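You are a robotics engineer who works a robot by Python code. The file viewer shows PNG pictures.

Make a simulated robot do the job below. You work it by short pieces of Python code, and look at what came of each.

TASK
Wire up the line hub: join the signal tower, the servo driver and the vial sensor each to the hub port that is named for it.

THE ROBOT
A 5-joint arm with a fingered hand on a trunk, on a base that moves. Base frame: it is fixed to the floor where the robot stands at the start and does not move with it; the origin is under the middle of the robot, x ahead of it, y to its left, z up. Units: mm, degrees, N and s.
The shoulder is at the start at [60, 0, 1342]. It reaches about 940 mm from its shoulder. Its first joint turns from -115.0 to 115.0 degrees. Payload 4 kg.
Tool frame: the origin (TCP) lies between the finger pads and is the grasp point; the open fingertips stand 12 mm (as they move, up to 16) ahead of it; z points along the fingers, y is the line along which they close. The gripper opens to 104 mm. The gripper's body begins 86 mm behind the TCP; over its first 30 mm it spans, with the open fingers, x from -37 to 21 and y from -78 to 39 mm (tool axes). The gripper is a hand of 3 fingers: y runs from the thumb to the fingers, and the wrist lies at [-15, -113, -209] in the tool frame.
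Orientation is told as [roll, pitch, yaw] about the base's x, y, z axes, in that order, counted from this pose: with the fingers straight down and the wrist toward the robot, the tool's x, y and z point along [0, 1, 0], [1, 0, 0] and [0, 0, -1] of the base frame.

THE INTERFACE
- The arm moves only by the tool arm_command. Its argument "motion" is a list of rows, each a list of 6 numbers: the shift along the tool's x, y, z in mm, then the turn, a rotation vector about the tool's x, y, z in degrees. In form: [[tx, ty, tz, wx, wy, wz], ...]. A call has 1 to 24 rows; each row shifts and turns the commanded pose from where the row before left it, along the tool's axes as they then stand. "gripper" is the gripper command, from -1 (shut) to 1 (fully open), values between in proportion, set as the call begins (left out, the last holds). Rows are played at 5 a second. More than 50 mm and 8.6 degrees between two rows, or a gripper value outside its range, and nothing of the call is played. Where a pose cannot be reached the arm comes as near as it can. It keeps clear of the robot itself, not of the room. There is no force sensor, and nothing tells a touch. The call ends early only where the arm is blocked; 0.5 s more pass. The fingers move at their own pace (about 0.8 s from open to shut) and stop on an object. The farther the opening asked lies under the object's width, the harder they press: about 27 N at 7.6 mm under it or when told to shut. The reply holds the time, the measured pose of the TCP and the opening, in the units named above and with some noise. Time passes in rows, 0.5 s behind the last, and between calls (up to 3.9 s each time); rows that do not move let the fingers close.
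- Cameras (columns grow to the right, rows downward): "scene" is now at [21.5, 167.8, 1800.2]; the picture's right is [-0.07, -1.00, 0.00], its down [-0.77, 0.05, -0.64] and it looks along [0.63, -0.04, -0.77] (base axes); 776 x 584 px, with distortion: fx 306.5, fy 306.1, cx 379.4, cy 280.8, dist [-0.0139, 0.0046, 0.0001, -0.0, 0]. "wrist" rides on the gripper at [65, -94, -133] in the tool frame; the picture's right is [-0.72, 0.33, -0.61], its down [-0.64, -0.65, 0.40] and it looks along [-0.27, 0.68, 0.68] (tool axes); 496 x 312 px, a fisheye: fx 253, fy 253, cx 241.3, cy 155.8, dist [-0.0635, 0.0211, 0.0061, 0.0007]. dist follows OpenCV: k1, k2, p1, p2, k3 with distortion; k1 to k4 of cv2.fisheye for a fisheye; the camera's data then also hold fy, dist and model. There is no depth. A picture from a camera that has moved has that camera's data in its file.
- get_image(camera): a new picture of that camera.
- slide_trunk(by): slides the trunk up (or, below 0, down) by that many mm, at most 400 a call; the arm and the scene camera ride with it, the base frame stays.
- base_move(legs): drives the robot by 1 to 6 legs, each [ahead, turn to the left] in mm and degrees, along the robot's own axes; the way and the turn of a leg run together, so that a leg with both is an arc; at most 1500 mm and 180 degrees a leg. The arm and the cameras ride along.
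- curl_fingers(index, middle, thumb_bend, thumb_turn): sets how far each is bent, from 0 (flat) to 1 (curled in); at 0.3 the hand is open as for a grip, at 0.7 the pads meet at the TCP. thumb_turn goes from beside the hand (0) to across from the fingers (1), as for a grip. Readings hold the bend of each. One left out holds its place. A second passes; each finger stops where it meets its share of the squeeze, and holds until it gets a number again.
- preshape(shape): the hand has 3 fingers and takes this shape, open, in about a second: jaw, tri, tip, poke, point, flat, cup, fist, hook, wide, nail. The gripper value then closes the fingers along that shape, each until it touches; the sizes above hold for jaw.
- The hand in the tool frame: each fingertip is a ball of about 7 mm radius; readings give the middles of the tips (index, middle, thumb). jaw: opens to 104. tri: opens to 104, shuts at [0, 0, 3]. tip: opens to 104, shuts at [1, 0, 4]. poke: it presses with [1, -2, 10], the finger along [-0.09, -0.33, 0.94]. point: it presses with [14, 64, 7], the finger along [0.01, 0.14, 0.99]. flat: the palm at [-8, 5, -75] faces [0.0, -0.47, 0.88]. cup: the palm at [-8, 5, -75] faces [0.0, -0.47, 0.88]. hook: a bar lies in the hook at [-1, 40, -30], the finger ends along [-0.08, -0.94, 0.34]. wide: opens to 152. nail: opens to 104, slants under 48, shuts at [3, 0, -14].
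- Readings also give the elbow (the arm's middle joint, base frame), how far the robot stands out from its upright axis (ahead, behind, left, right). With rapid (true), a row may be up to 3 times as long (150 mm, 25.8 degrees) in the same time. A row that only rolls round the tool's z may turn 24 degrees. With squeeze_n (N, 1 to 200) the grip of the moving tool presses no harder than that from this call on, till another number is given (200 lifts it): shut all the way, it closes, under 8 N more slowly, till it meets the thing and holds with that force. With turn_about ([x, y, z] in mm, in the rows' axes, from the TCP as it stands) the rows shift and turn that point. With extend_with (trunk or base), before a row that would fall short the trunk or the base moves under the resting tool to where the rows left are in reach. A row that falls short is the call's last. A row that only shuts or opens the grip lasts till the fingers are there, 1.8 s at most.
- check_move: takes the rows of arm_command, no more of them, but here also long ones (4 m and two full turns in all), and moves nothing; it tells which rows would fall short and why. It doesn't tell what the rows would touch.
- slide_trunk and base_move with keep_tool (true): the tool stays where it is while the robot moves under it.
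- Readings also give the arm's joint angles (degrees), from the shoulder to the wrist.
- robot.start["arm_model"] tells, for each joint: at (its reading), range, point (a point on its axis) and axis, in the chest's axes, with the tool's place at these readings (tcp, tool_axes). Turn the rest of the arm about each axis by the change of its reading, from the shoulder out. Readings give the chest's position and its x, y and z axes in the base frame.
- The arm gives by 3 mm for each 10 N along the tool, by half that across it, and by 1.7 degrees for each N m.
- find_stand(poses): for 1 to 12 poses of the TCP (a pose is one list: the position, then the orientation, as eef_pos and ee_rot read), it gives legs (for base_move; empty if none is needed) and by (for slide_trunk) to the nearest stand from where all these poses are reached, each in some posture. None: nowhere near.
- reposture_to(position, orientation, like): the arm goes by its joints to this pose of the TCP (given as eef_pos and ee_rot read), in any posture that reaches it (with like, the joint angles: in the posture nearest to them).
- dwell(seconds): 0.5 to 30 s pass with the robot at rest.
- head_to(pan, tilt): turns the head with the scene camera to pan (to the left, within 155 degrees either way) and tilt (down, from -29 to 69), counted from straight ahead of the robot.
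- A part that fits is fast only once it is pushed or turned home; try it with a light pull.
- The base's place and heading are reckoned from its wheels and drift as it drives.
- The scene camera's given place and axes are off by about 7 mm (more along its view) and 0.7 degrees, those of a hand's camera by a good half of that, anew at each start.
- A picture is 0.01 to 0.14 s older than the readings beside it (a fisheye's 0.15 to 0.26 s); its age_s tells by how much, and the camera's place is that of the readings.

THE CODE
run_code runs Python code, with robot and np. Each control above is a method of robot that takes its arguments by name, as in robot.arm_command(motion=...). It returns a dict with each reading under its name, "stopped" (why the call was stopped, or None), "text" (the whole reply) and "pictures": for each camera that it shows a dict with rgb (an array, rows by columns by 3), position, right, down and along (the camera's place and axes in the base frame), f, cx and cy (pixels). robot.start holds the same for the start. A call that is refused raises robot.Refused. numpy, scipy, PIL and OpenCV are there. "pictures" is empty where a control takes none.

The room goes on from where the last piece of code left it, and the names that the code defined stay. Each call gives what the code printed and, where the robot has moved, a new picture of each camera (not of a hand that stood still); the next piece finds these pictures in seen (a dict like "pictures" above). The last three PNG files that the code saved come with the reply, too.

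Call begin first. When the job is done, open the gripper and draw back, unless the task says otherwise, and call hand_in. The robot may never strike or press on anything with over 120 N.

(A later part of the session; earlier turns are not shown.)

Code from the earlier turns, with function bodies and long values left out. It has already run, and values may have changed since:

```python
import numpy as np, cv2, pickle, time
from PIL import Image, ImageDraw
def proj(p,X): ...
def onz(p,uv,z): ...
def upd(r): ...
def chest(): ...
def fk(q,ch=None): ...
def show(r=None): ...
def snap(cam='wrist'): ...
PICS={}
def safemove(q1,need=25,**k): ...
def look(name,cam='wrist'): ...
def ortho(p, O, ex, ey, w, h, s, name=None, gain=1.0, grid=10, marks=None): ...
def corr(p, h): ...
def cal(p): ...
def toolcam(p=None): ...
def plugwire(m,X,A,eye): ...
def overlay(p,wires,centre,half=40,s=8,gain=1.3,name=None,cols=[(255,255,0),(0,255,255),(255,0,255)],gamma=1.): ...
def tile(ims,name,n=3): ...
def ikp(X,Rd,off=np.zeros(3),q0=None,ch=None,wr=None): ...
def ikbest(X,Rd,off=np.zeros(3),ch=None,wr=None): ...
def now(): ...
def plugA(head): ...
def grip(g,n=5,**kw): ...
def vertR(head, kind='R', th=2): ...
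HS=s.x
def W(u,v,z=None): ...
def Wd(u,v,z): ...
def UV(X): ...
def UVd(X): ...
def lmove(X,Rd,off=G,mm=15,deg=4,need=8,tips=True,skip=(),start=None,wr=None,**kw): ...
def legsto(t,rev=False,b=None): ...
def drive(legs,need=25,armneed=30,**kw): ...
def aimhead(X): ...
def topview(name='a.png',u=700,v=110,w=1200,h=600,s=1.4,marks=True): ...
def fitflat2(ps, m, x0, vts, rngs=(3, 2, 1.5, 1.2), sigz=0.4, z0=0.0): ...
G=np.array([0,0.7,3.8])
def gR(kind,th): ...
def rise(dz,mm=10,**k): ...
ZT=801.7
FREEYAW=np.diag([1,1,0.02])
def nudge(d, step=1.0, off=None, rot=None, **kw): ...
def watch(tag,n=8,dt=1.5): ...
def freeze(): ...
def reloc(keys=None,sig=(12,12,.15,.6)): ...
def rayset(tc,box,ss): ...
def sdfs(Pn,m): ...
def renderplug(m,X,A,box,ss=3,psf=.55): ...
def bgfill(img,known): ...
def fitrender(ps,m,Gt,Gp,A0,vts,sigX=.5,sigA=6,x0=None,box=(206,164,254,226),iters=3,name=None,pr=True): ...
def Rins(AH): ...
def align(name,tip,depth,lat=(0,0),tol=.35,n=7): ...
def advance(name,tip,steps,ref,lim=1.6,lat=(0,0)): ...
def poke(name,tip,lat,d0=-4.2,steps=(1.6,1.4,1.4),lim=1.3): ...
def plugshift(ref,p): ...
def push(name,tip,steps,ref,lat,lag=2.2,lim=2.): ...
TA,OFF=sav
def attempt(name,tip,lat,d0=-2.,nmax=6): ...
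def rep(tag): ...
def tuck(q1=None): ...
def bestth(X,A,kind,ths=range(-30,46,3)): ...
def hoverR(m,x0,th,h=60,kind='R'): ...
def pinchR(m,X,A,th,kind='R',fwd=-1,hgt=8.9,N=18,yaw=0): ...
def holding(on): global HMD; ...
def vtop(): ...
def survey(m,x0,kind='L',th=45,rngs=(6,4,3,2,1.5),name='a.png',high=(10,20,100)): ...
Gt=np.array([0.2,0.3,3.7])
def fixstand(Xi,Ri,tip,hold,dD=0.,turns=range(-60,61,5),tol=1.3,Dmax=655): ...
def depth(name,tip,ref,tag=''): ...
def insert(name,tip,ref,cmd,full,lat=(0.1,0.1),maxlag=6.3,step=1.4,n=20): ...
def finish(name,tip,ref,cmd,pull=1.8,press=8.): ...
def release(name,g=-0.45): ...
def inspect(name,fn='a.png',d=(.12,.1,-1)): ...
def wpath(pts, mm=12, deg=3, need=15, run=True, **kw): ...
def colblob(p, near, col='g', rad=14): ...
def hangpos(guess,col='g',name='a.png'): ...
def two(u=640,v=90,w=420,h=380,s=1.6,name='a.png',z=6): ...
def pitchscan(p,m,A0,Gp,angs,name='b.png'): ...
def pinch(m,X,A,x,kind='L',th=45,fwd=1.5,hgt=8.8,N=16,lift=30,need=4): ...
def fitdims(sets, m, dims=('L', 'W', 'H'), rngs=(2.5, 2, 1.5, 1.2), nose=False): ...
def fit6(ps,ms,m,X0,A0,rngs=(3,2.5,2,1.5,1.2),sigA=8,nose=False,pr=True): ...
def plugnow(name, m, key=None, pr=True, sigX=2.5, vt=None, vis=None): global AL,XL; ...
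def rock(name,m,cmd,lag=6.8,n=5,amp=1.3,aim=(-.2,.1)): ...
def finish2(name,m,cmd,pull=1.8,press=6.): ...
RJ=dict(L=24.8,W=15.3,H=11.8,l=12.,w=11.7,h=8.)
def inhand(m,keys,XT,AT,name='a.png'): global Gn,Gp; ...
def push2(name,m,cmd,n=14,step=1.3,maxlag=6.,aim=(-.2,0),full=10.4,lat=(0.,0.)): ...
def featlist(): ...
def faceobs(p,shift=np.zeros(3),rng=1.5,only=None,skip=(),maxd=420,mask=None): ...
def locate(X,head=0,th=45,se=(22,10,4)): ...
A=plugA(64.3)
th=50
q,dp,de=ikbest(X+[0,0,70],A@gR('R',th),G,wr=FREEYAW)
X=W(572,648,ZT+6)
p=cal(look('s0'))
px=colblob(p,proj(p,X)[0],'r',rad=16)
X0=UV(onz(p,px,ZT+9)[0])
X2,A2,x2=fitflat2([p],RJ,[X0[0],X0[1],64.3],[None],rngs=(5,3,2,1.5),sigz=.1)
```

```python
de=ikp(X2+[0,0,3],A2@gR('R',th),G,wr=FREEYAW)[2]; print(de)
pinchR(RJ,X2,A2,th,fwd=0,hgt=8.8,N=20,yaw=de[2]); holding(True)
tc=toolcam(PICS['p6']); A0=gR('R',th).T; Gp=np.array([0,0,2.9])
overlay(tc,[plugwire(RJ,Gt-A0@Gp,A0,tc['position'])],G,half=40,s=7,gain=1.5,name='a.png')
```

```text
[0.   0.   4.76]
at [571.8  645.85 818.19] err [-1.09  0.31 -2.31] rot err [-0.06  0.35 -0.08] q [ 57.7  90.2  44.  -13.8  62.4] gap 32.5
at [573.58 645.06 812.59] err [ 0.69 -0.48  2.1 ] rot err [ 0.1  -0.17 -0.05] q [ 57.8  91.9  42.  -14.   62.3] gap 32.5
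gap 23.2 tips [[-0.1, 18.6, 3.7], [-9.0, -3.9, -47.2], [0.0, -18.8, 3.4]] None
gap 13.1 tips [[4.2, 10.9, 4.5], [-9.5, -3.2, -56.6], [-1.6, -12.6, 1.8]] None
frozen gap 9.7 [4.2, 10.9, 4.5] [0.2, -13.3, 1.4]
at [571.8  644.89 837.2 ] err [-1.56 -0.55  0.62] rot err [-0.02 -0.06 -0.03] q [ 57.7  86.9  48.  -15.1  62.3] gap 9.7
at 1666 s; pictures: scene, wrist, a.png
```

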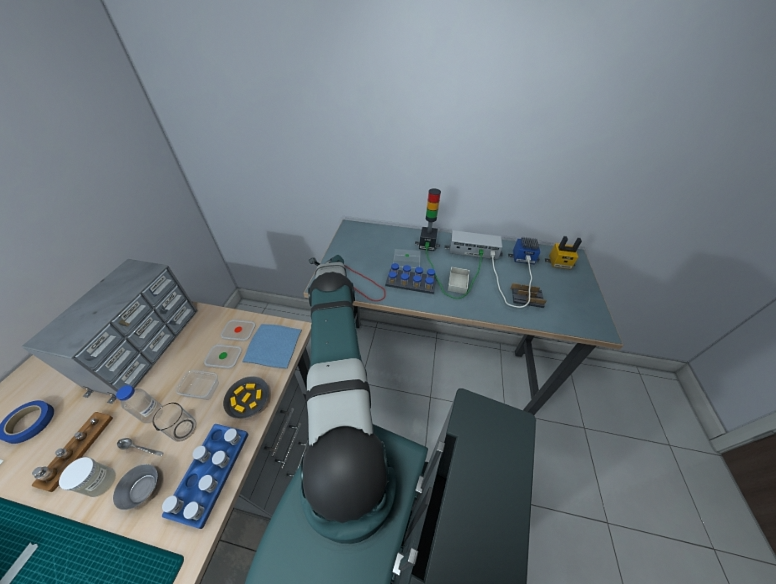

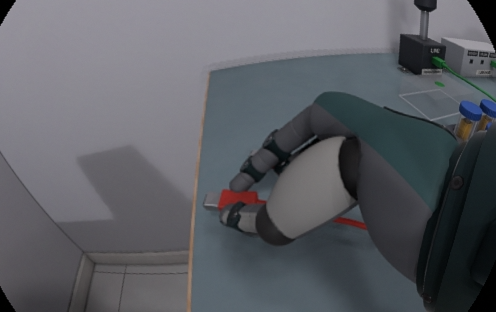

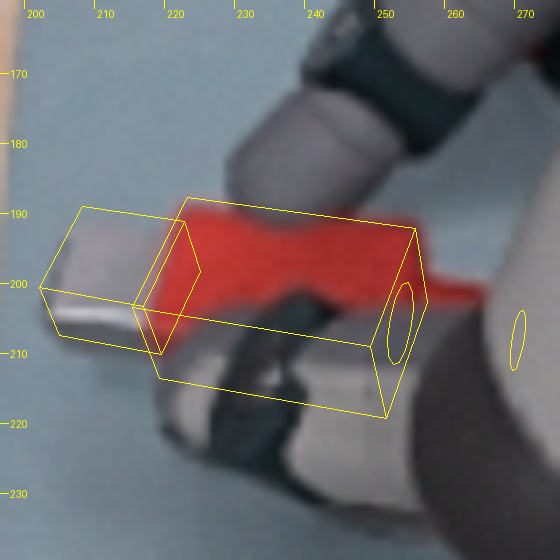

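```python
p0,Rg=now(); Xg=X2+A2@[0,0,8.8-RJ['H']/2]
lmove(Xg+[0,0,2.5],Rg,off=G,mm=4,tips=False)
grip(-0.35,n=6); holding(False)
lmove(X2+A2@[-45,0,35],Rg,off=G,wr=FREEYAW,mm=8,tips=False); p=cal(look('s0'))
X2,A2,x2=fitflat2([p],RJ,x2,[None],rngs=(6,4,3,2,1.5),sigz=.1)
im=overlay(p,[plugwire(RJ,X2,A2,p['position'])],X2,half=32,s=7,gain=1.5)
Xg=X2+A2@[0,0,8.3-RJ['H']/2]; Rg=fk(ikp(Xg,A2@gR('R',th),G,wr=FREEYAW)[0])[1]
lmove(Xg+[0,0,14],Rg,off=G,mm=8,tips=False); lmove(Xg+[0,0,1],Rg,off=G,mm=3,tips=False)
for i in range(4):
    upd(robot.dwell(seconds=.5)); a,b=now(); e=UVd(Xg-a-b@G); print(e)
    if abs(e[2])<.5 and np.abs(e).max()<1.2: break
    nudge(e*.8,1.)
grip(-0.55,n=4); grip(-1,n=5,squeeze_n=20); freeze(); rise(25,mm=6); look('p6'); holding(True)
tc=toolcam(PICS['p6'])
tile([im,overlay(tc,[plugwire(RJ,Gt-A0@Gp,A0,tc['position'])],G,half=32,s=7,gain=1.5)],'a.png')
```

```text
at [574.23 645.47 813.14] err [ 1.34 -0.07  0.14] rot err [ 0.02  0.05 -0.  ] q [ 57.7  92.2  41.2 -13.5  62.3] gap 9.7
gap 32.9 tips [[-0.3, 24.1, 3.9], [-9.3, -3.3, -47.7], [0.1, -25.3, 3.2]] None
at [553.1  606.25 842.42] err [ 0.1   1.07 -0.18] rot err [-0.03 -0.37 -2.05] q [ 59.8  80.   62.9 -23.4  62.1] gap 32.9
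fit u,v,head,dz [573.73 646.24  71.68  -0.  ] n [113] med 0.16
at [572.57 645.99 823.65] err [-1.16 -0.25 -0.34] rot err [ 0.01  0.27 -0.11] q [ 57.7  89.5  44.6 -13.8  62.4] gap 32.9
at [574.44 646.49 810.48] err [ 0.71  0.25 -0.52] rot err [ 0.01  0.28 -0.11] q [ 57.7  92.5  40.6 -12.8  62.4] gap 32.9
[-0.75 -0.22 -0.62]
[-0.02  0.16 -0.26]
gap 17.5 tips [[0.9, 15.0, 4.0], [-7.7, -4.6, -55.1], [-0.2, -14.8, 3.1]] None
gap 15.1 tips [[0.2, 12.5, 3.2], [-8.4, -3.0, -58.2], [0.2, -11.7, 2.1]] None
frozen gap 9.9 [0.2, 12.5, 3.2] [0.2, -11.7, 2.1]
at [574.38 646.55 835.37] err [0.64 0.41 0.55] rot err [ 0.02 -0.05 -0.  ] q [ 57.7  87.5  46.5 -13.8  62.4] gap 9.9
at 1683 s; pictures: scene, wrist, a.png
```

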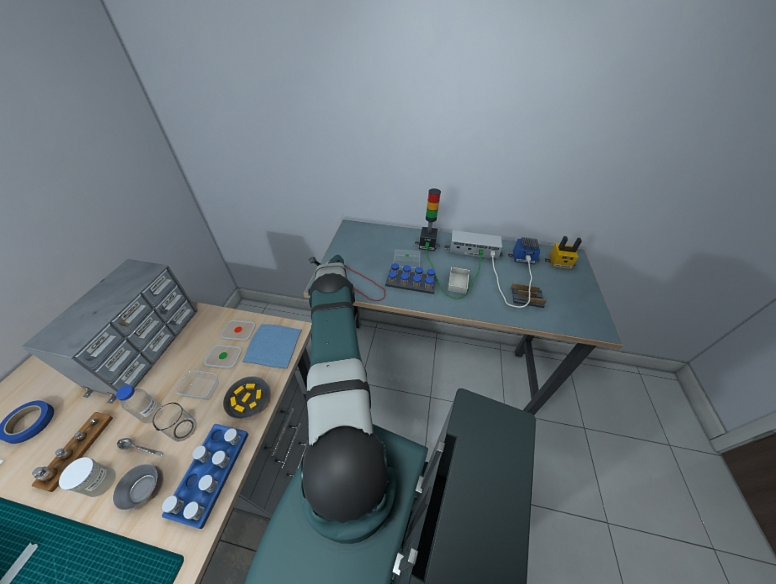

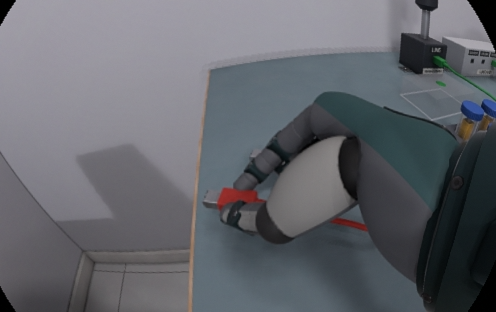

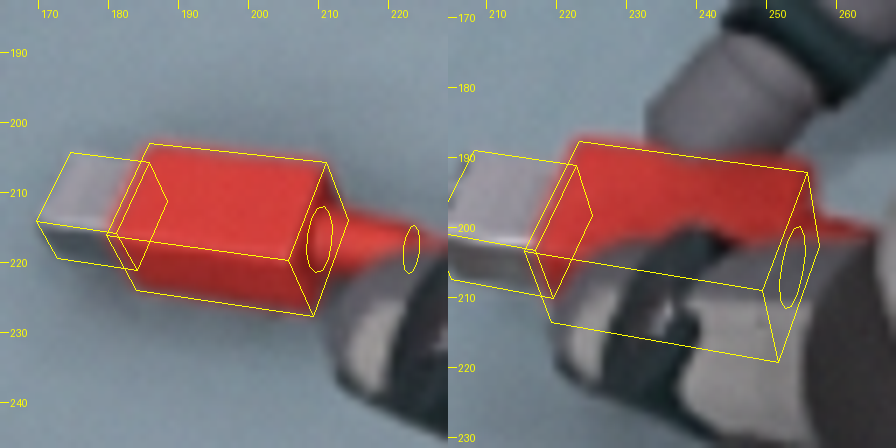

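```python
for X in [W(565,620,ZT+110),W(560,595,ZT+200)]:
    lmove(X,now()[1],off=G,mm=14,wr=FREEYAW,need=10)
upd(robot.slide_trunk(by=200))
for X in [W(565,595,ZT+520),W(560,590,ZT+620),W(545,580,ZT+715)]:
    lmove(X,now()[1],off=G,mm=9,wr=FREEYAW,need=10)
upd(robot.dwell(seconds=2)); show()
```

```text
at [564.76 619.79 910.86] err [-0.24 -0.21 -0.84] rot err [-0.07 -0.26 -1.4 ] q [ 59.2  72.1  65.5 -17.6  62.2] gap 9.9
at [ 559.04  594.17 1003.35] err [-0.96 -0.83  1.65] rot err [-0.24 -0.12 -1.45] q [ 60.8  58.2  76.4 -14.6  62. ] gap 9.9
at [ 564.29  593.93 1322.22] err [-0.71 -1.07  0.52] rot err [ 0.26  0.09 -0.37] q [61.  46.7 75.8 -2.5 62.3] gap 9.9
at [ 560.49  589.67 1421.25] err [ 0.49 -0.33 -0.45] rot err [-0.15 -0.14 -0.05] q [61.2 39.  72.5  8.4 62.1] gap 9.9
at [ 544.84  581.02 1517.12] err [-0.16  1.02  0.42] rot err [ 0.31  0.15 -0.42] q [61.4 32.4 67.7 19.9 62.4] gap 9.9
t 1701.5 P [411.5, 672.7, 1519.4] rot [50.3, -1.1, -15.8] gap 9.9 q [61.4 32.4 67.7 19.8 62.4] base [-243.5, 201.2, 90.8] chest [-242.7, 202.8, 1398.5] stopped None
at 1702 s; pictures: scene, wrist
```

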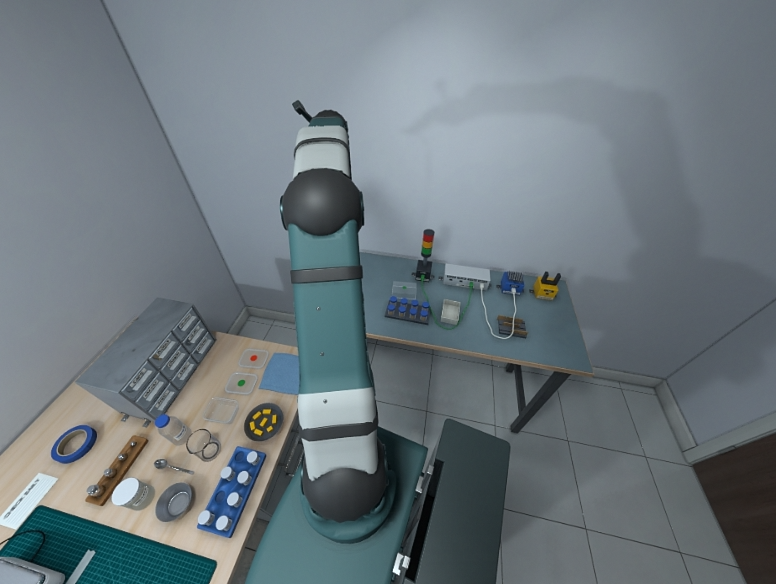

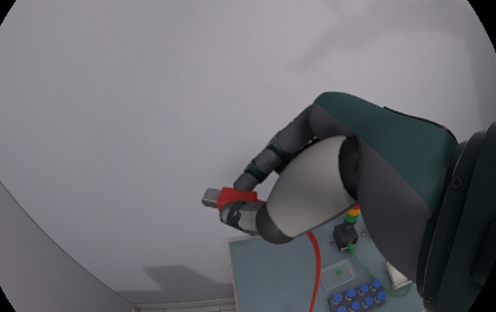

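```python
c,Cm=chest(); j=UV(c+Cm@[60,0,0])[:2]; T=j+450*np.array([np.cos(np.radians(15)),np.sin(np.radians(15))])
wpath([(W(*T,ZT+715),vertR(95,th=0))],mm=9,deg=2)
upd(robot.dwell(seconds=3))
look('t1'); pitchscan(PICS['t1'],RJ,gR('R',50).T,np.array([0,0,2.4]),[0,15,30,50])
```

```text
at [ 257.03  415.46 1518.24] q [67.3 16.1 73.  90.9  7.4] gap 9.9
at 1718 s; pictures: scene, wrist, b.png
```

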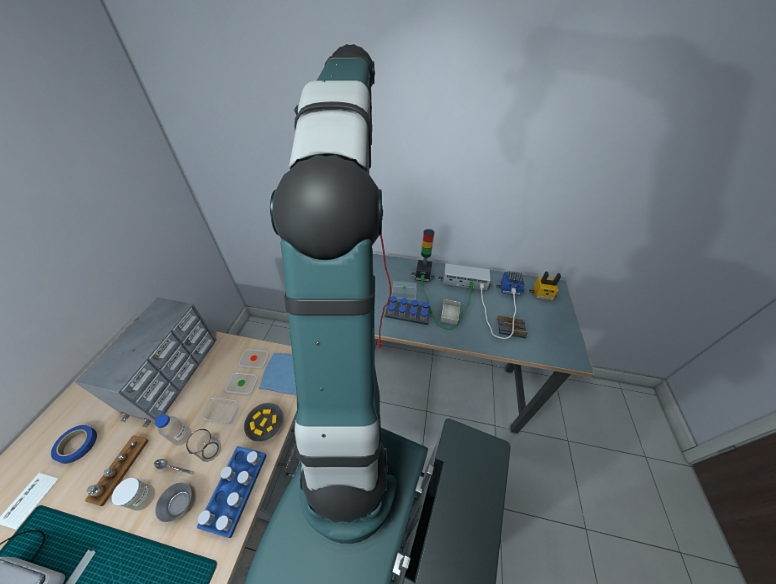

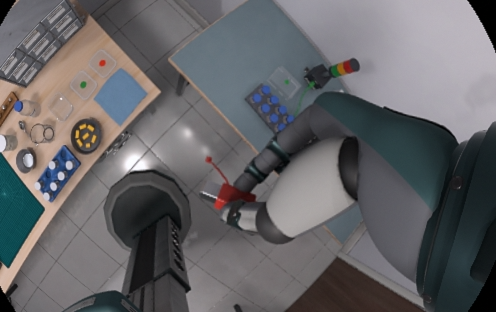

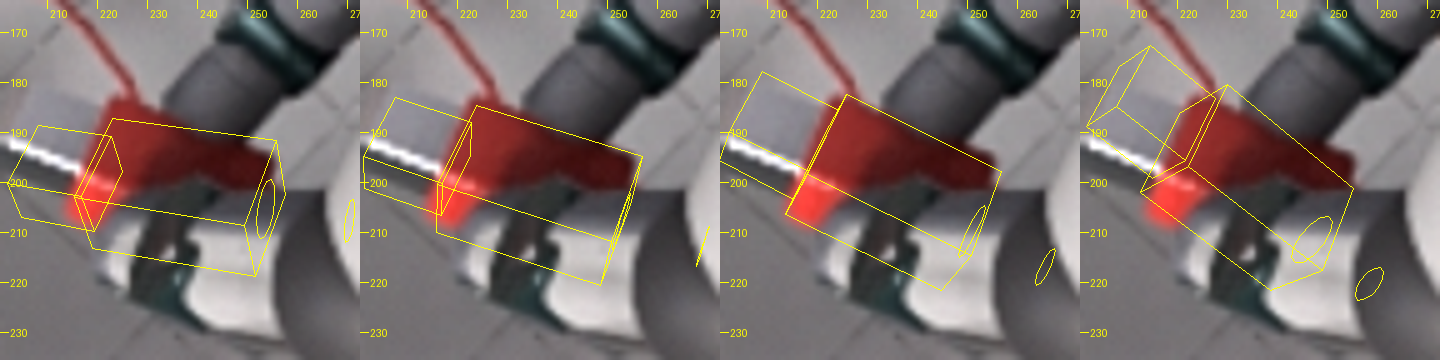

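```python
drive([[-100.,0.]])
drive(legsto((190,-140,-42)))
aimhead(W(700,-300,ZT+100))
upd(robot.dwell(seconds=3)); show()
look('t1'); pitchscan(PICS['t1'],RJ,gR('R',50).T,np.array([0,0,2.4]),[30,50,70,90])
```

```text
legs [[-100.0, 0.0]] base clear 63 arm clear 572.5
base [-205.54  144.18   80.03] wanted [-206.32  140.16   79.93] None
legs [[0.0, -115.7], [487.0, 0.0], [0.0, -6.3]] base clear 107 arm clear 568.8
base [ 182.72 -126.88  -41.17] wanted [ 190. -140.  -42.] None
t 1736.8 P [199.0, -572.0, 1522.0] rot [0.0, 37.1, -105.0] gap 10.2 q [67.3 16.2 73.  90.9  7.4] base [190.2, -87.7, -30.3] chest [188.8, -91.7, 1397.7] stopped None
at 1737 s; pictures: scene, wrist, b.png
```

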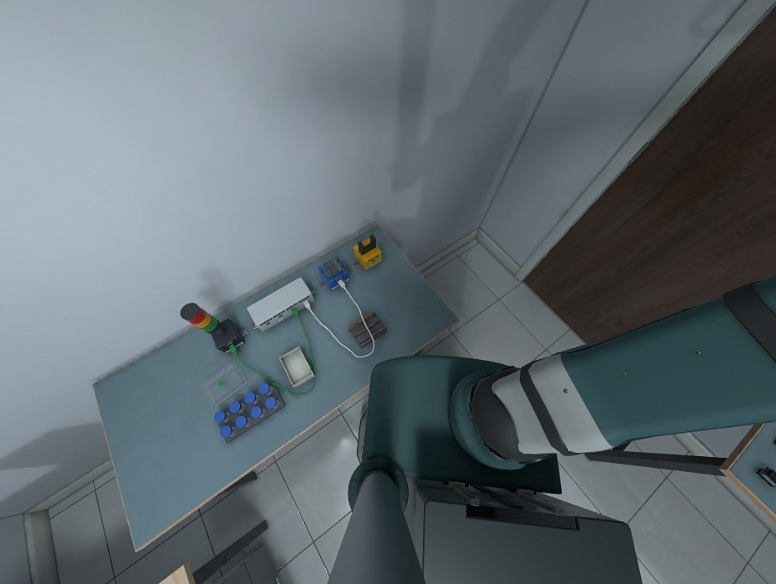

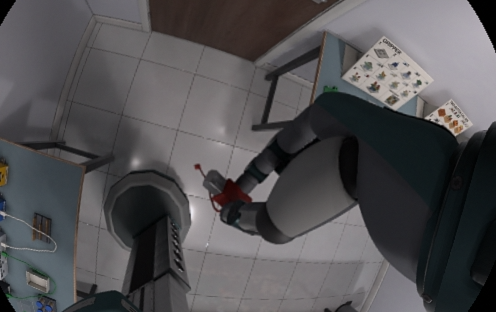

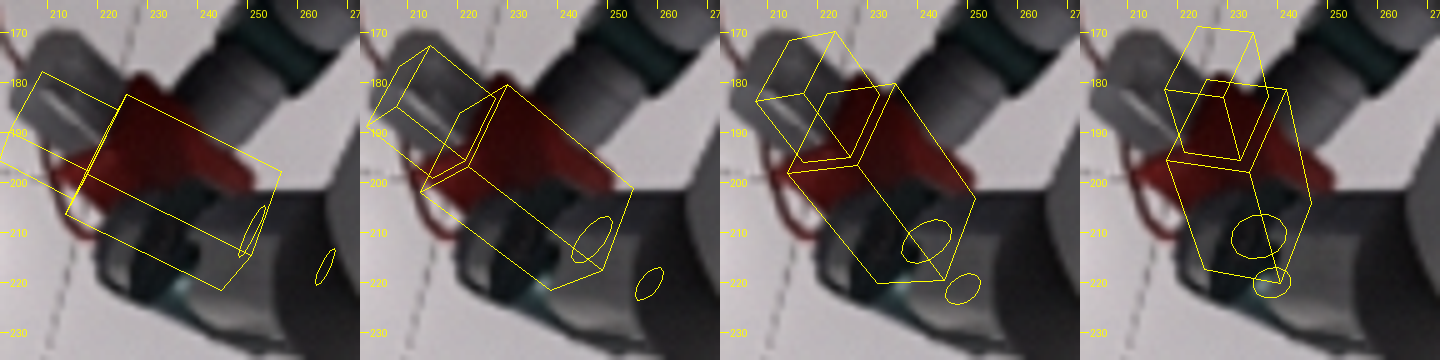

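```python
c,Cm=chest(); j=UV(c+Cm@[60,0,0])[:2]
pts=[(W(*(j+450*np.array([np.cos(np.radians(a)),np.sin(np.radians(a))])),ZT+715),vertR(f,th=0)) for a,f in [(-90,0),(-70,30),(-50,65),(-35,95),(-25,120)]]
ps=corr(snap('scene'),HS)
wpath(pts,mm=16,deg=3)
def marks(p,name='a.png'):
    im=ortho(p,W(700,-200,ZT),Wd(0,-1,0),Wd(1,0,0),600,600,1.6,gain=1.3,grid=50); d=ImageDraw.Draw(im)
    for u,v,z in [(450,-452,ZT),(962,-452,ZT),(450,-200,ZT),(784,-173.7,846),(784,-31,846),(784,17,846),(809,-323.1,840)]:
        a=UV(onz(p,proj(p,W(u,v,z)),ZT)[0]); X=(-200-a[1]+300)*1.6; Y=(700-a[0]+300)*1.6; d.line([X-6,Y,X+6,Y],fill=(255,0,255)); d.line([X,Y-6,X,Y+6],fill=(255,0,255))
    im.save(name)
marks(ps)
```

```text
at [ 634.14 -359.88 1515.27] q [-19.   16.2  73.3  90.5 -52.3] gap 10.2
at 1755 s; pictures: scene, wrist, a.png
```

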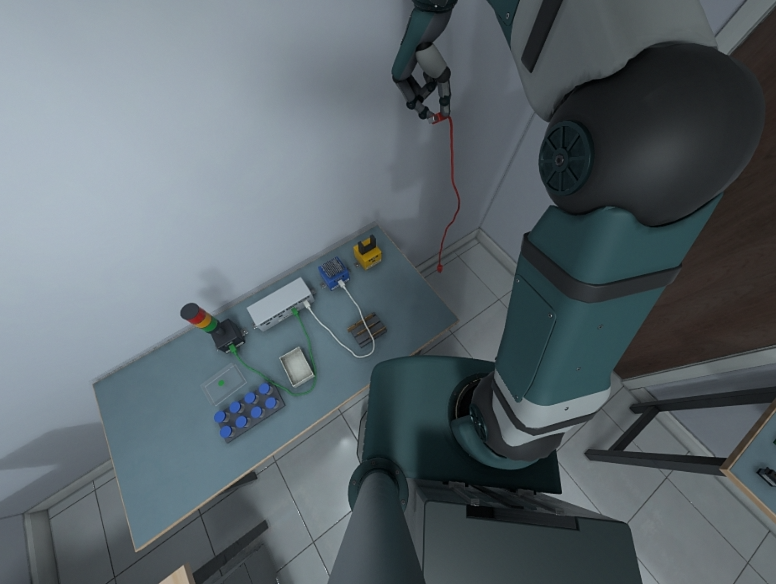

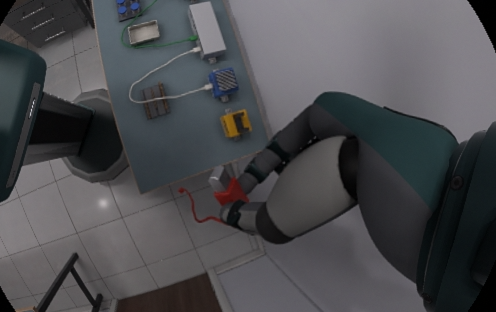

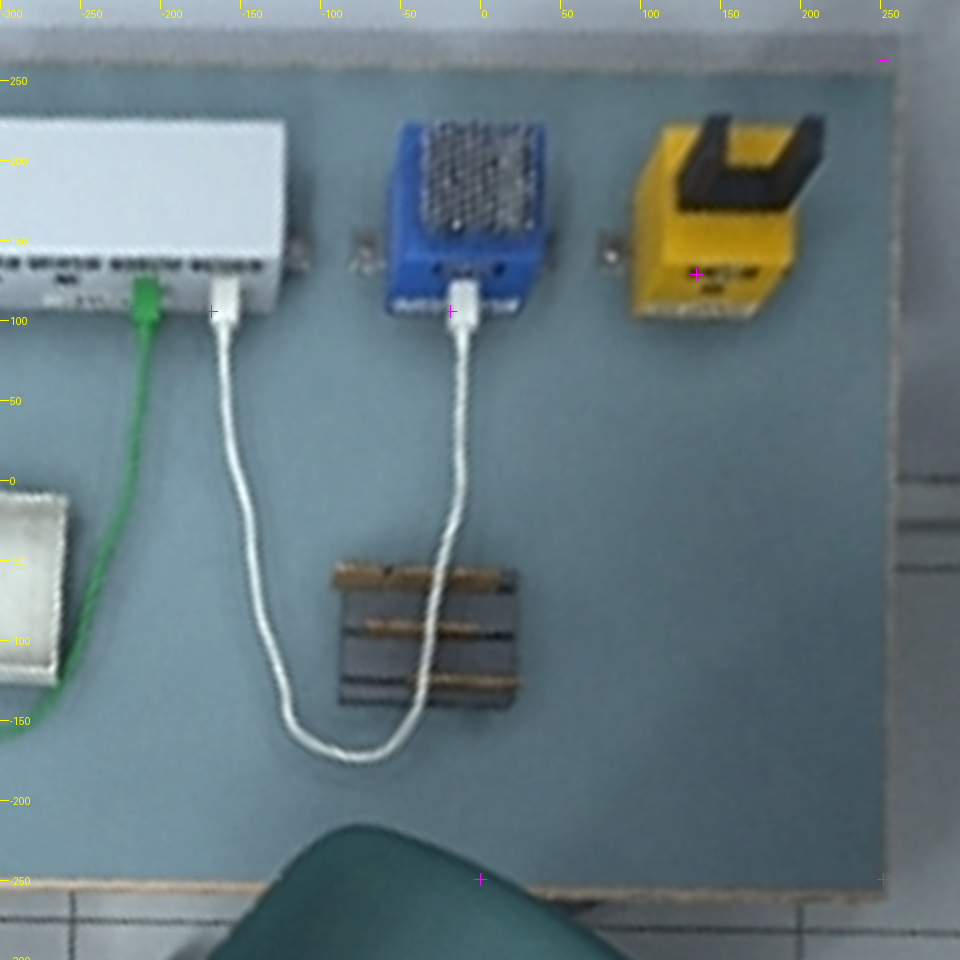

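```python
OFF=OFF+Wd(-6,-7,0)
Rv=vertR(128,th=0)
wpath([(W(720,-345,ZT+690),Rv),(W(755,-342,ZT+615),Rv)],mm=6,deg=2.)
upd(robot.dwell(seconds=9))
Xb=hangpos(W(750,-378,ZT+45),col='r',name='b.png')
two(u=700,v=-330,w=300,h=300,s=2)
```

```text
at [ 756.26 -342.94 1418.68] q [-24.5  36.4  58.3  85.4 -54.4] gap 10.2
low plug [ 761.74 -386.21] height 52.6 [array([-0.,  0.]), array([-0. ,  0.1])] rel [   3.82  -44.55 -567.72]
at 1776 s; pictures: scene, wrist, b.png, a.png
```

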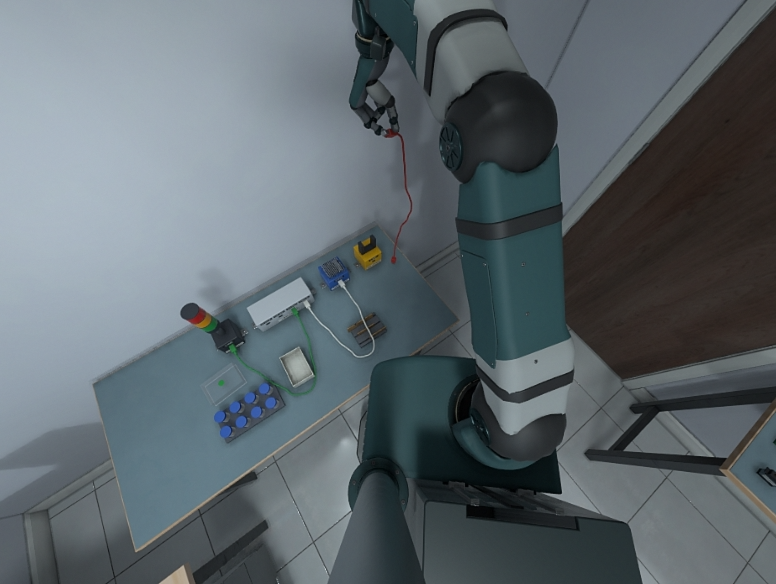

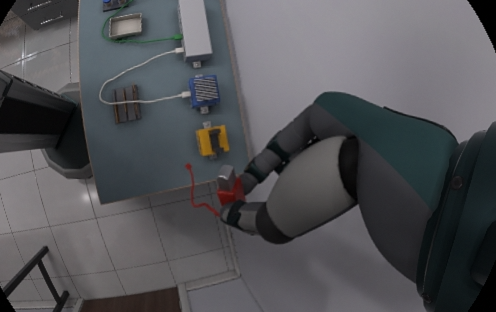

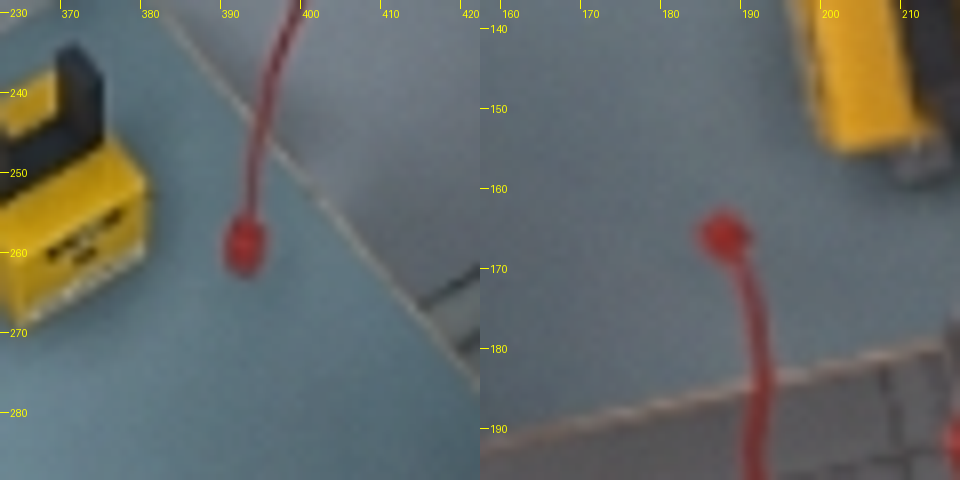

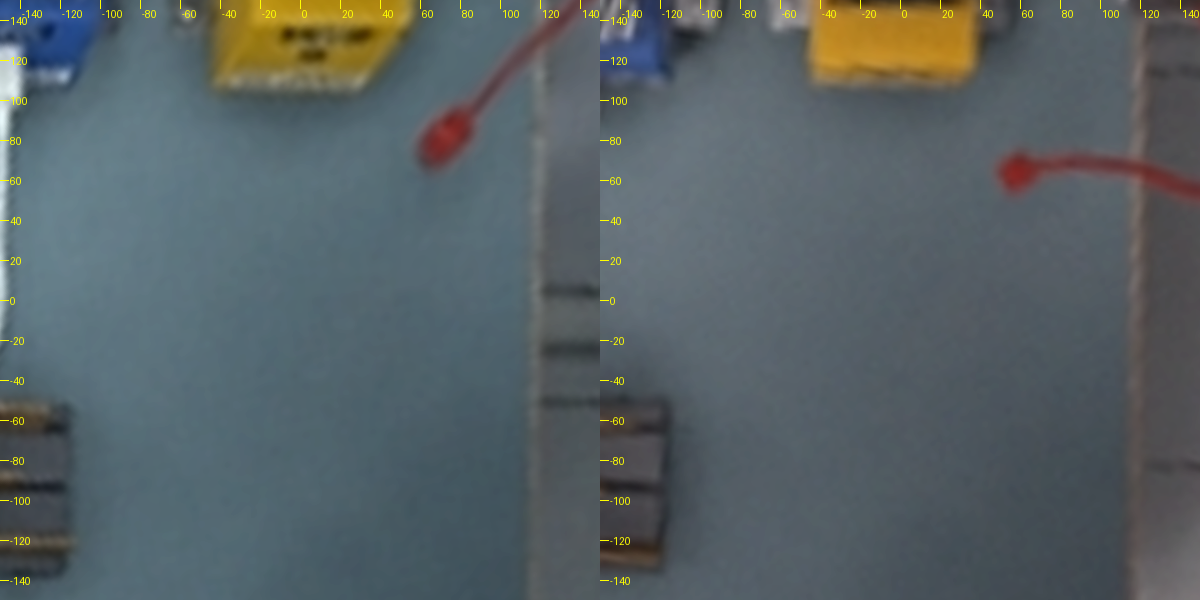

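```python
Rv=vertR(124,th=0)
d=np.array([786,-378])-UV(Xb)[:2]; c=UV(now()[0]+now()[1]@G)[:2]+d+[2,-1]; hz=UV(now()[0]+now()[1]@G)[2]-Xb[2]+20; print(c,hz)
wpath([(W(*c,ZT+hz+16),Rv)],mm=2,deg=.5); upd(robot.dwell(seconds=4))
wpath([(W(*c,ZT+hz),Rv),(W(c[0]-60,c[1]+8,ZT+hz-11),Rv),(W(c[0]-120,c[1]+20,ZT+hz-62),Rv),(W(c[0]-180,c[1]+32,ZT+hz-122),vertR(120,th=0))],mm=6)
upd(robot.dwell(seconds=1)); two(u=640,v=-330,w=300,h=380,s=2)
```

```text
[ 782.59 -335.69] 584.4972129658858
at [ 780.76 -336.56 1402.07] q [-25.6  42.2  51.2  86.7 -49.7] gap 10.2
at [ 602.36 -302.37 1263.49] q [-23.2  18.1 113.4  48.3 -48.3] gap 10.2
at 1800 s; pictures: scene, wrist, a.png
```

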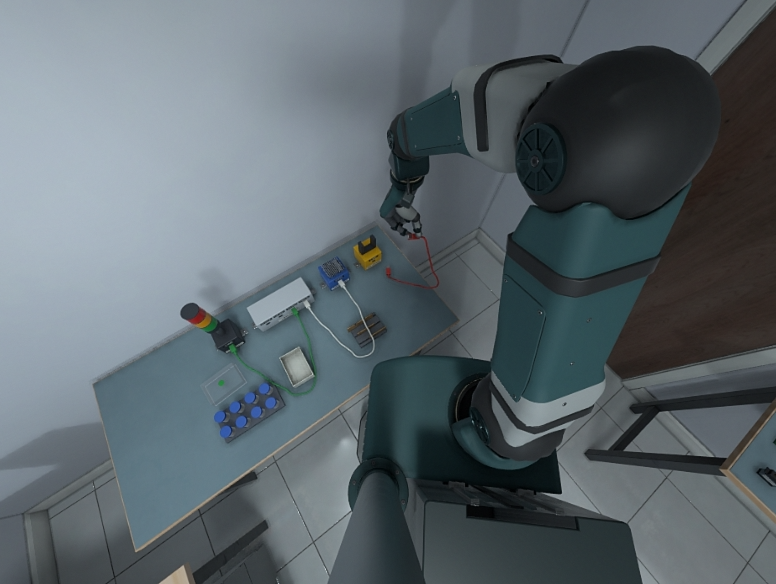

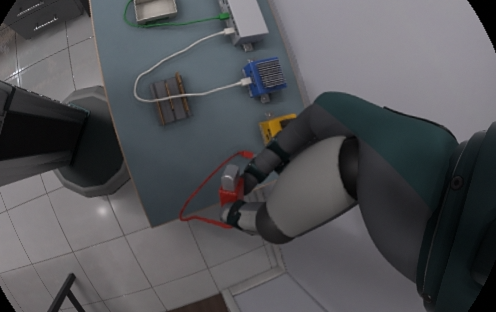

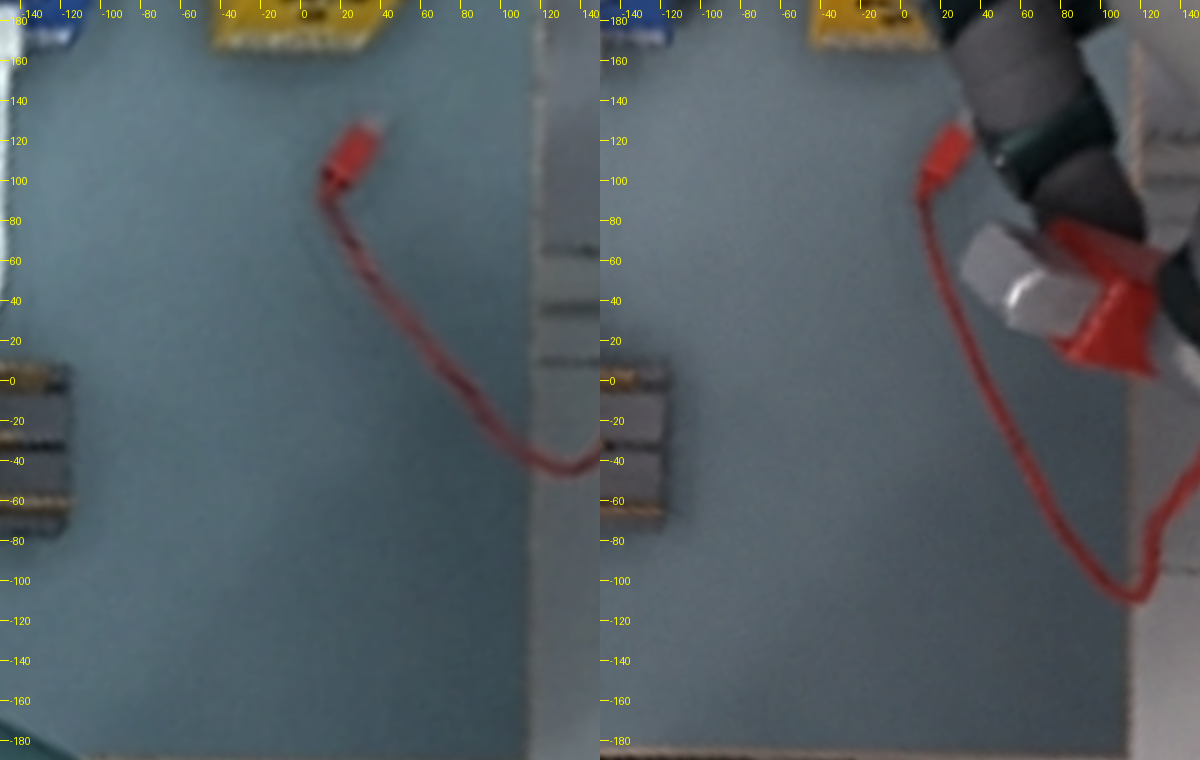

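```python
wpath([(W(580,-340,ZT+480),vertR(128,th=0)),(W(555,-350,ZT+493),vertR(132,th=0))],mm=3,deg=1.5)
upd(robot.dwell(seconds=1)); two(u=640,v=-330,w=300,h=380,s=2)
```

```text
at [ 555.27 -350.51 1294.46] q [-15.5  10.8 117.7  51.5 -67.5] gap 10.2
at 1808 s; pictures: scene, wrist, a.png
```

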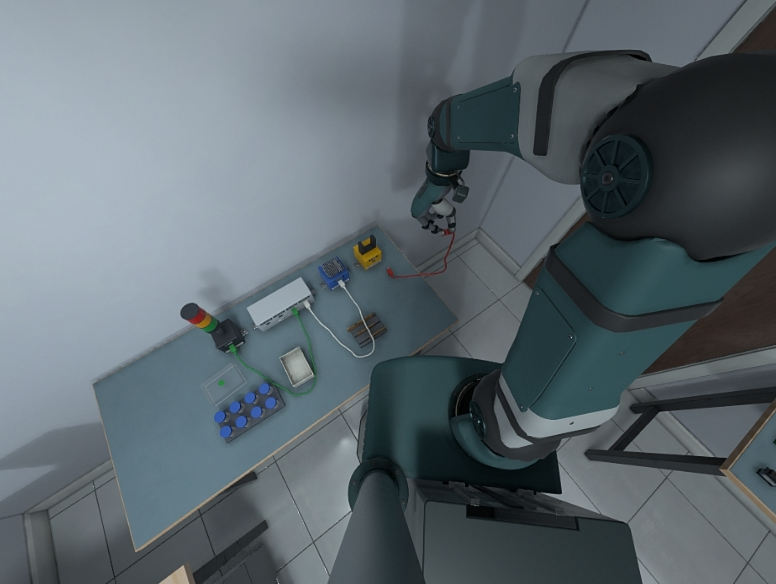

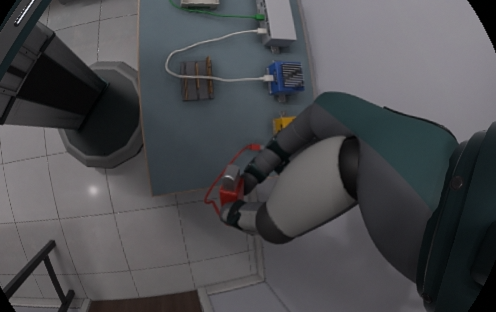

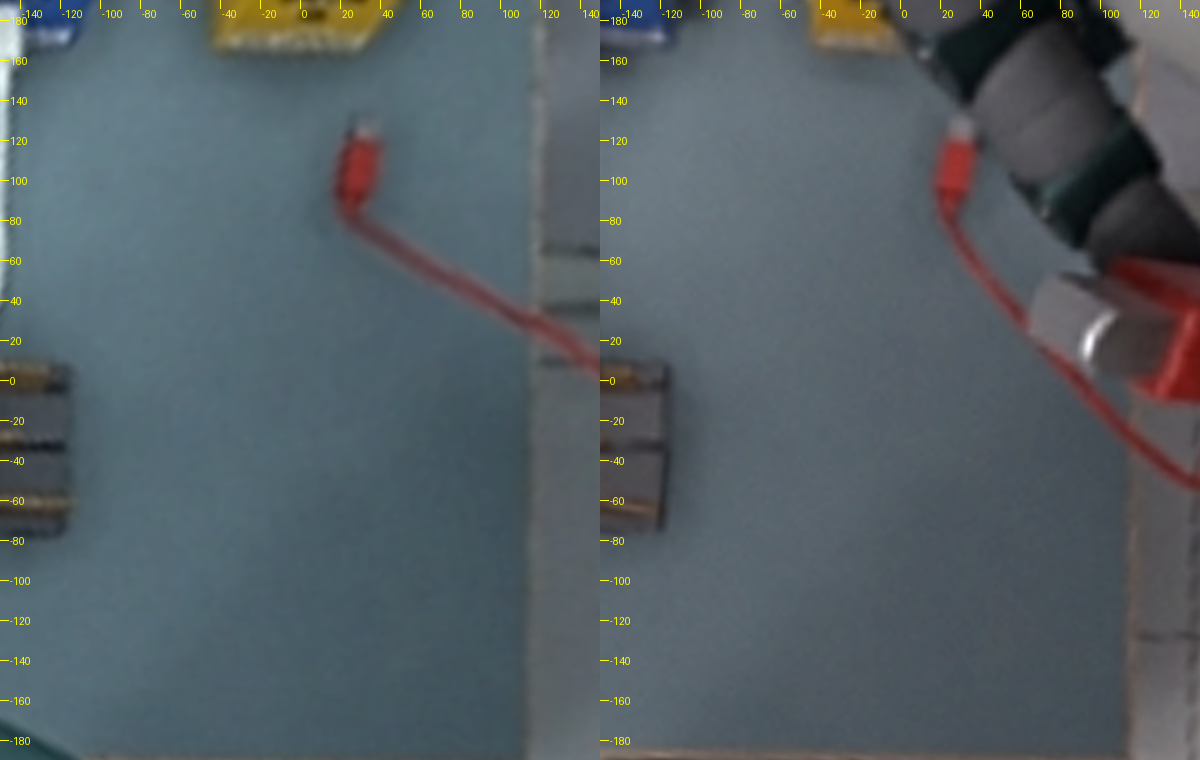

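```python
wpath([(W(548,-352,ZT+494),vertR(132,th=0))],mm=2,deg=1.5)
wpath([(W(548,-335,ZT+450),vertR(122,th=0)),(W(530,-345,ZT+385),vertR(116,th=0)),(W(515,-355,ZT+315),vertR(112,th=0)),(W(515,-350,ZT+255),vertR(103,th=0)),(W(520,-315,ZT+215),vertR(80,th=0)),(W(555,-290,ZT+180),vertR(45,th=0)),(W(610,-288,ZT+135),vertR(15,th=0))],mm=6)
upd(robot.dwell(seconds=1)); ps,p=two(u=630,v=-330,w=300,h=400,s=2)
XB,AB,xB=fitflat2([p],RJ,[746,-359,-8],[None],rngs=(5,4,3,2,1.5),sigz=.1)
overlay(p,[plugwire(RJ,XB,AB,p['position'])],XB,half=25,s=8,gain=1.5,name='b.png')
```

```text
at [ 548.73 -352.49 1296.26] q [-14.9   9.7 118.8  51.3 -68.5] gap 10.2
at [ 606.52 -287.19  935.44] q [-17.4  62.9 108.9   8.7  51. ] gap 10.2
fit u,v,head,dz [ 743.3  -359.87   -2.54   -0.  ] n [67] med 0.11
at 1833 s; pictures: scene, wrist, a.png, b.png
```

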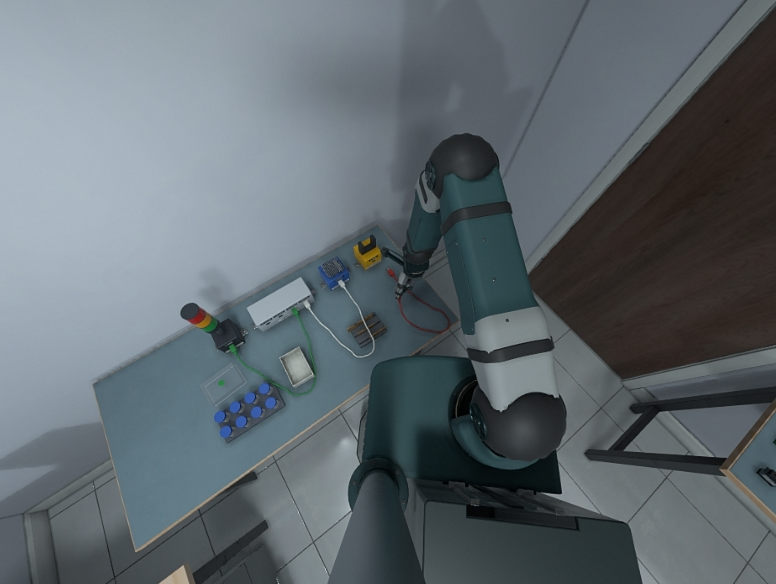

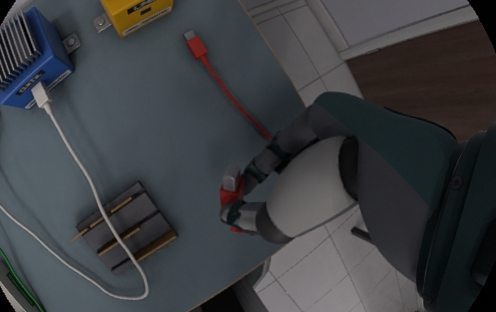

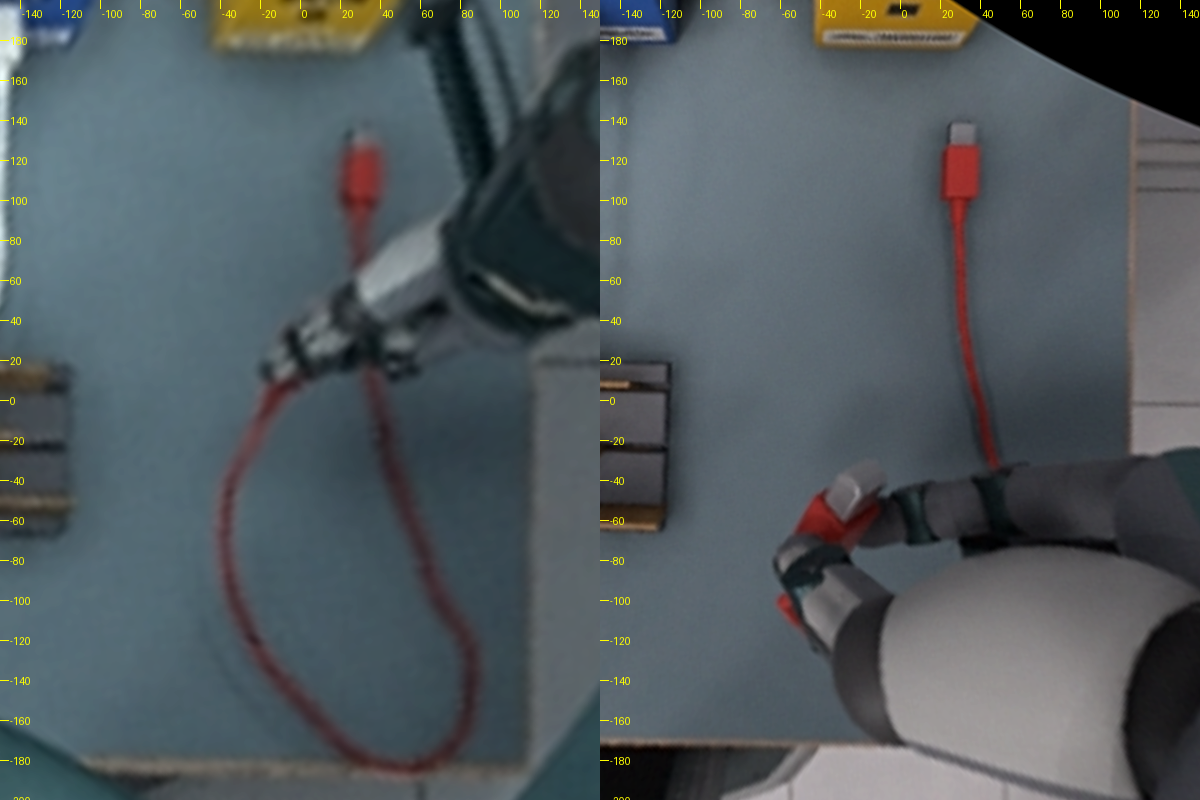

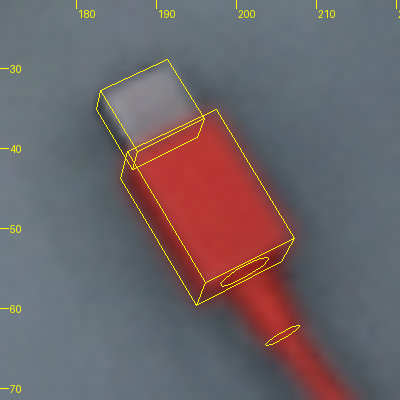

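```python
wpath([(W(650,-268,ZT+95),vertR(5,th=0)),(W(682,-268,ZT+52),vertR(0,th=0))],mm=5,need=8)
wpath([(W(700,-274,ZT+28),vertR(0,th=0))],mm=3,need=4)
upd(robot.dwell(seconds=1)); ps,p=two(u=630,v=-330,w=300,h=400,s=2)
pitchscan(p,RJ,gR('R',0).T,np.array([0,0,2.4]),[0,15,30,45])
```

```text
at [ 684.1  -267.59  853.68] q [-23.3  78.6  87.8  13.5  72. ] gap 10.2
at [ 697.67 -275.17  829.38] q [-23.   83.6  80.4  16.   71.7] gap 10.2
at 1842 s; pictures: scene, wrist, a.png, b.png
```

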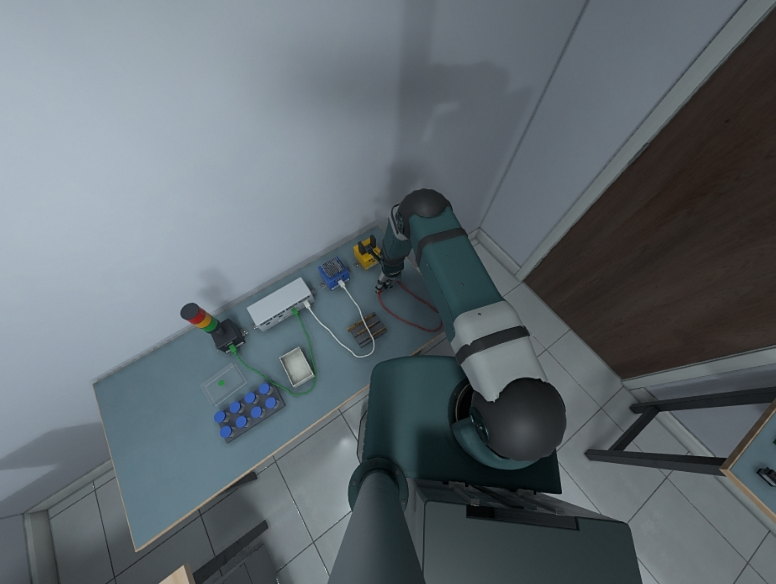

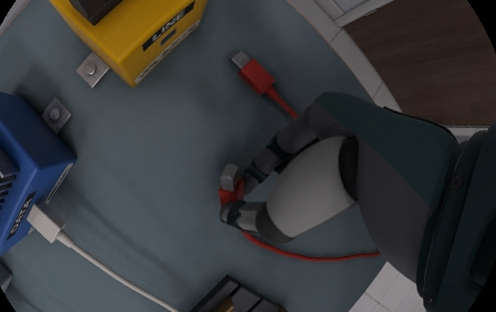

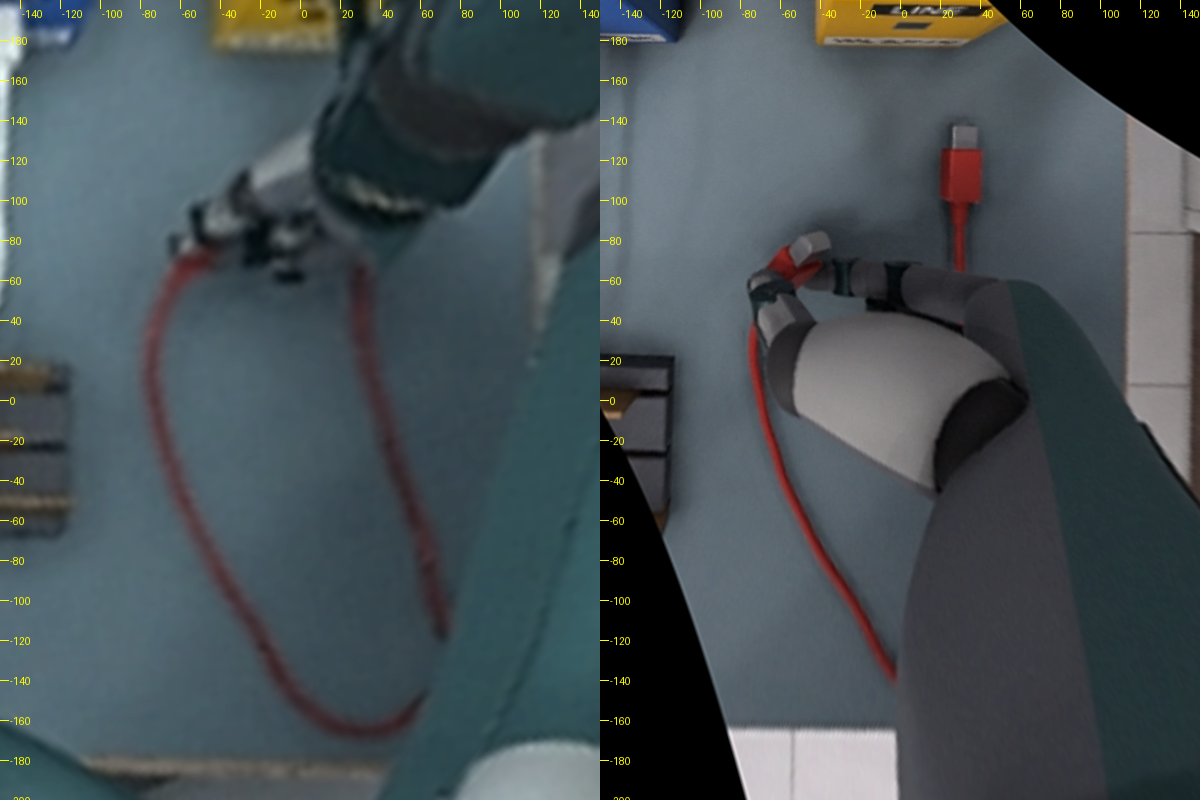

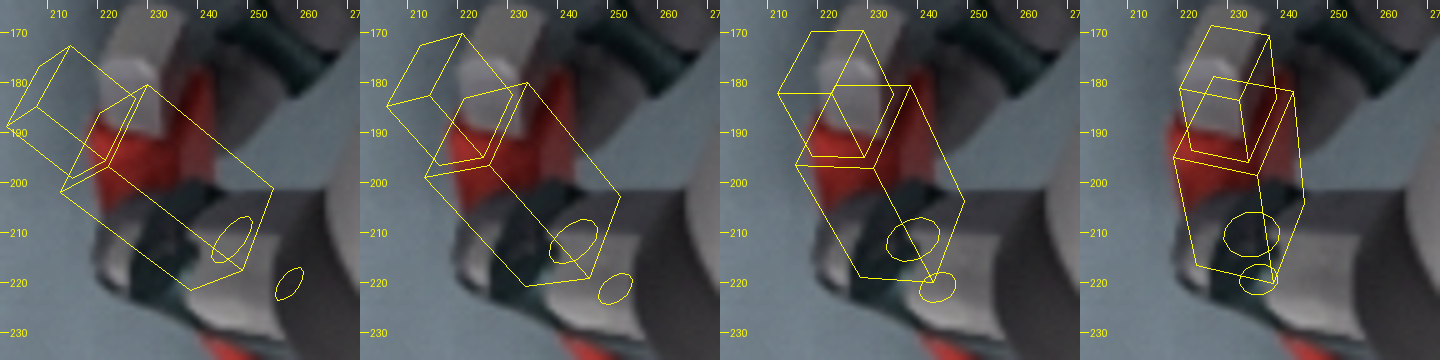

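```python
wpath([(W(703,-277,ZT+19.5),vertR(3,th=0))],mm=2,need=1,tips=False)
grip(-0.62,n=8); holding(False)
nudge([-3,0,20],4.); rise(60,mm=8)
ps,p=two(u=630,v=-330,w=300,h=400,s=2)
```

```text
at [ 704.12 -276.41  821.05] q [-23.   85.7  76.7  17.7  69. ] gap 10.2
gap 21.2 tips [[0.3, 17.2, 4.3], [-8.0, -4.4, -47.6], [0.3, -18.4, 3.1]] None
at [ 701.07 -277.08  900.59] err [ 0.13 -0.39 -1.15] rot err [ 0.02  0.09 -0.02] q [-22.9  72.5  89.4  18.2  68.9] gap 21.2
at 1850 s; pictures: scene, wrist, a.png
```

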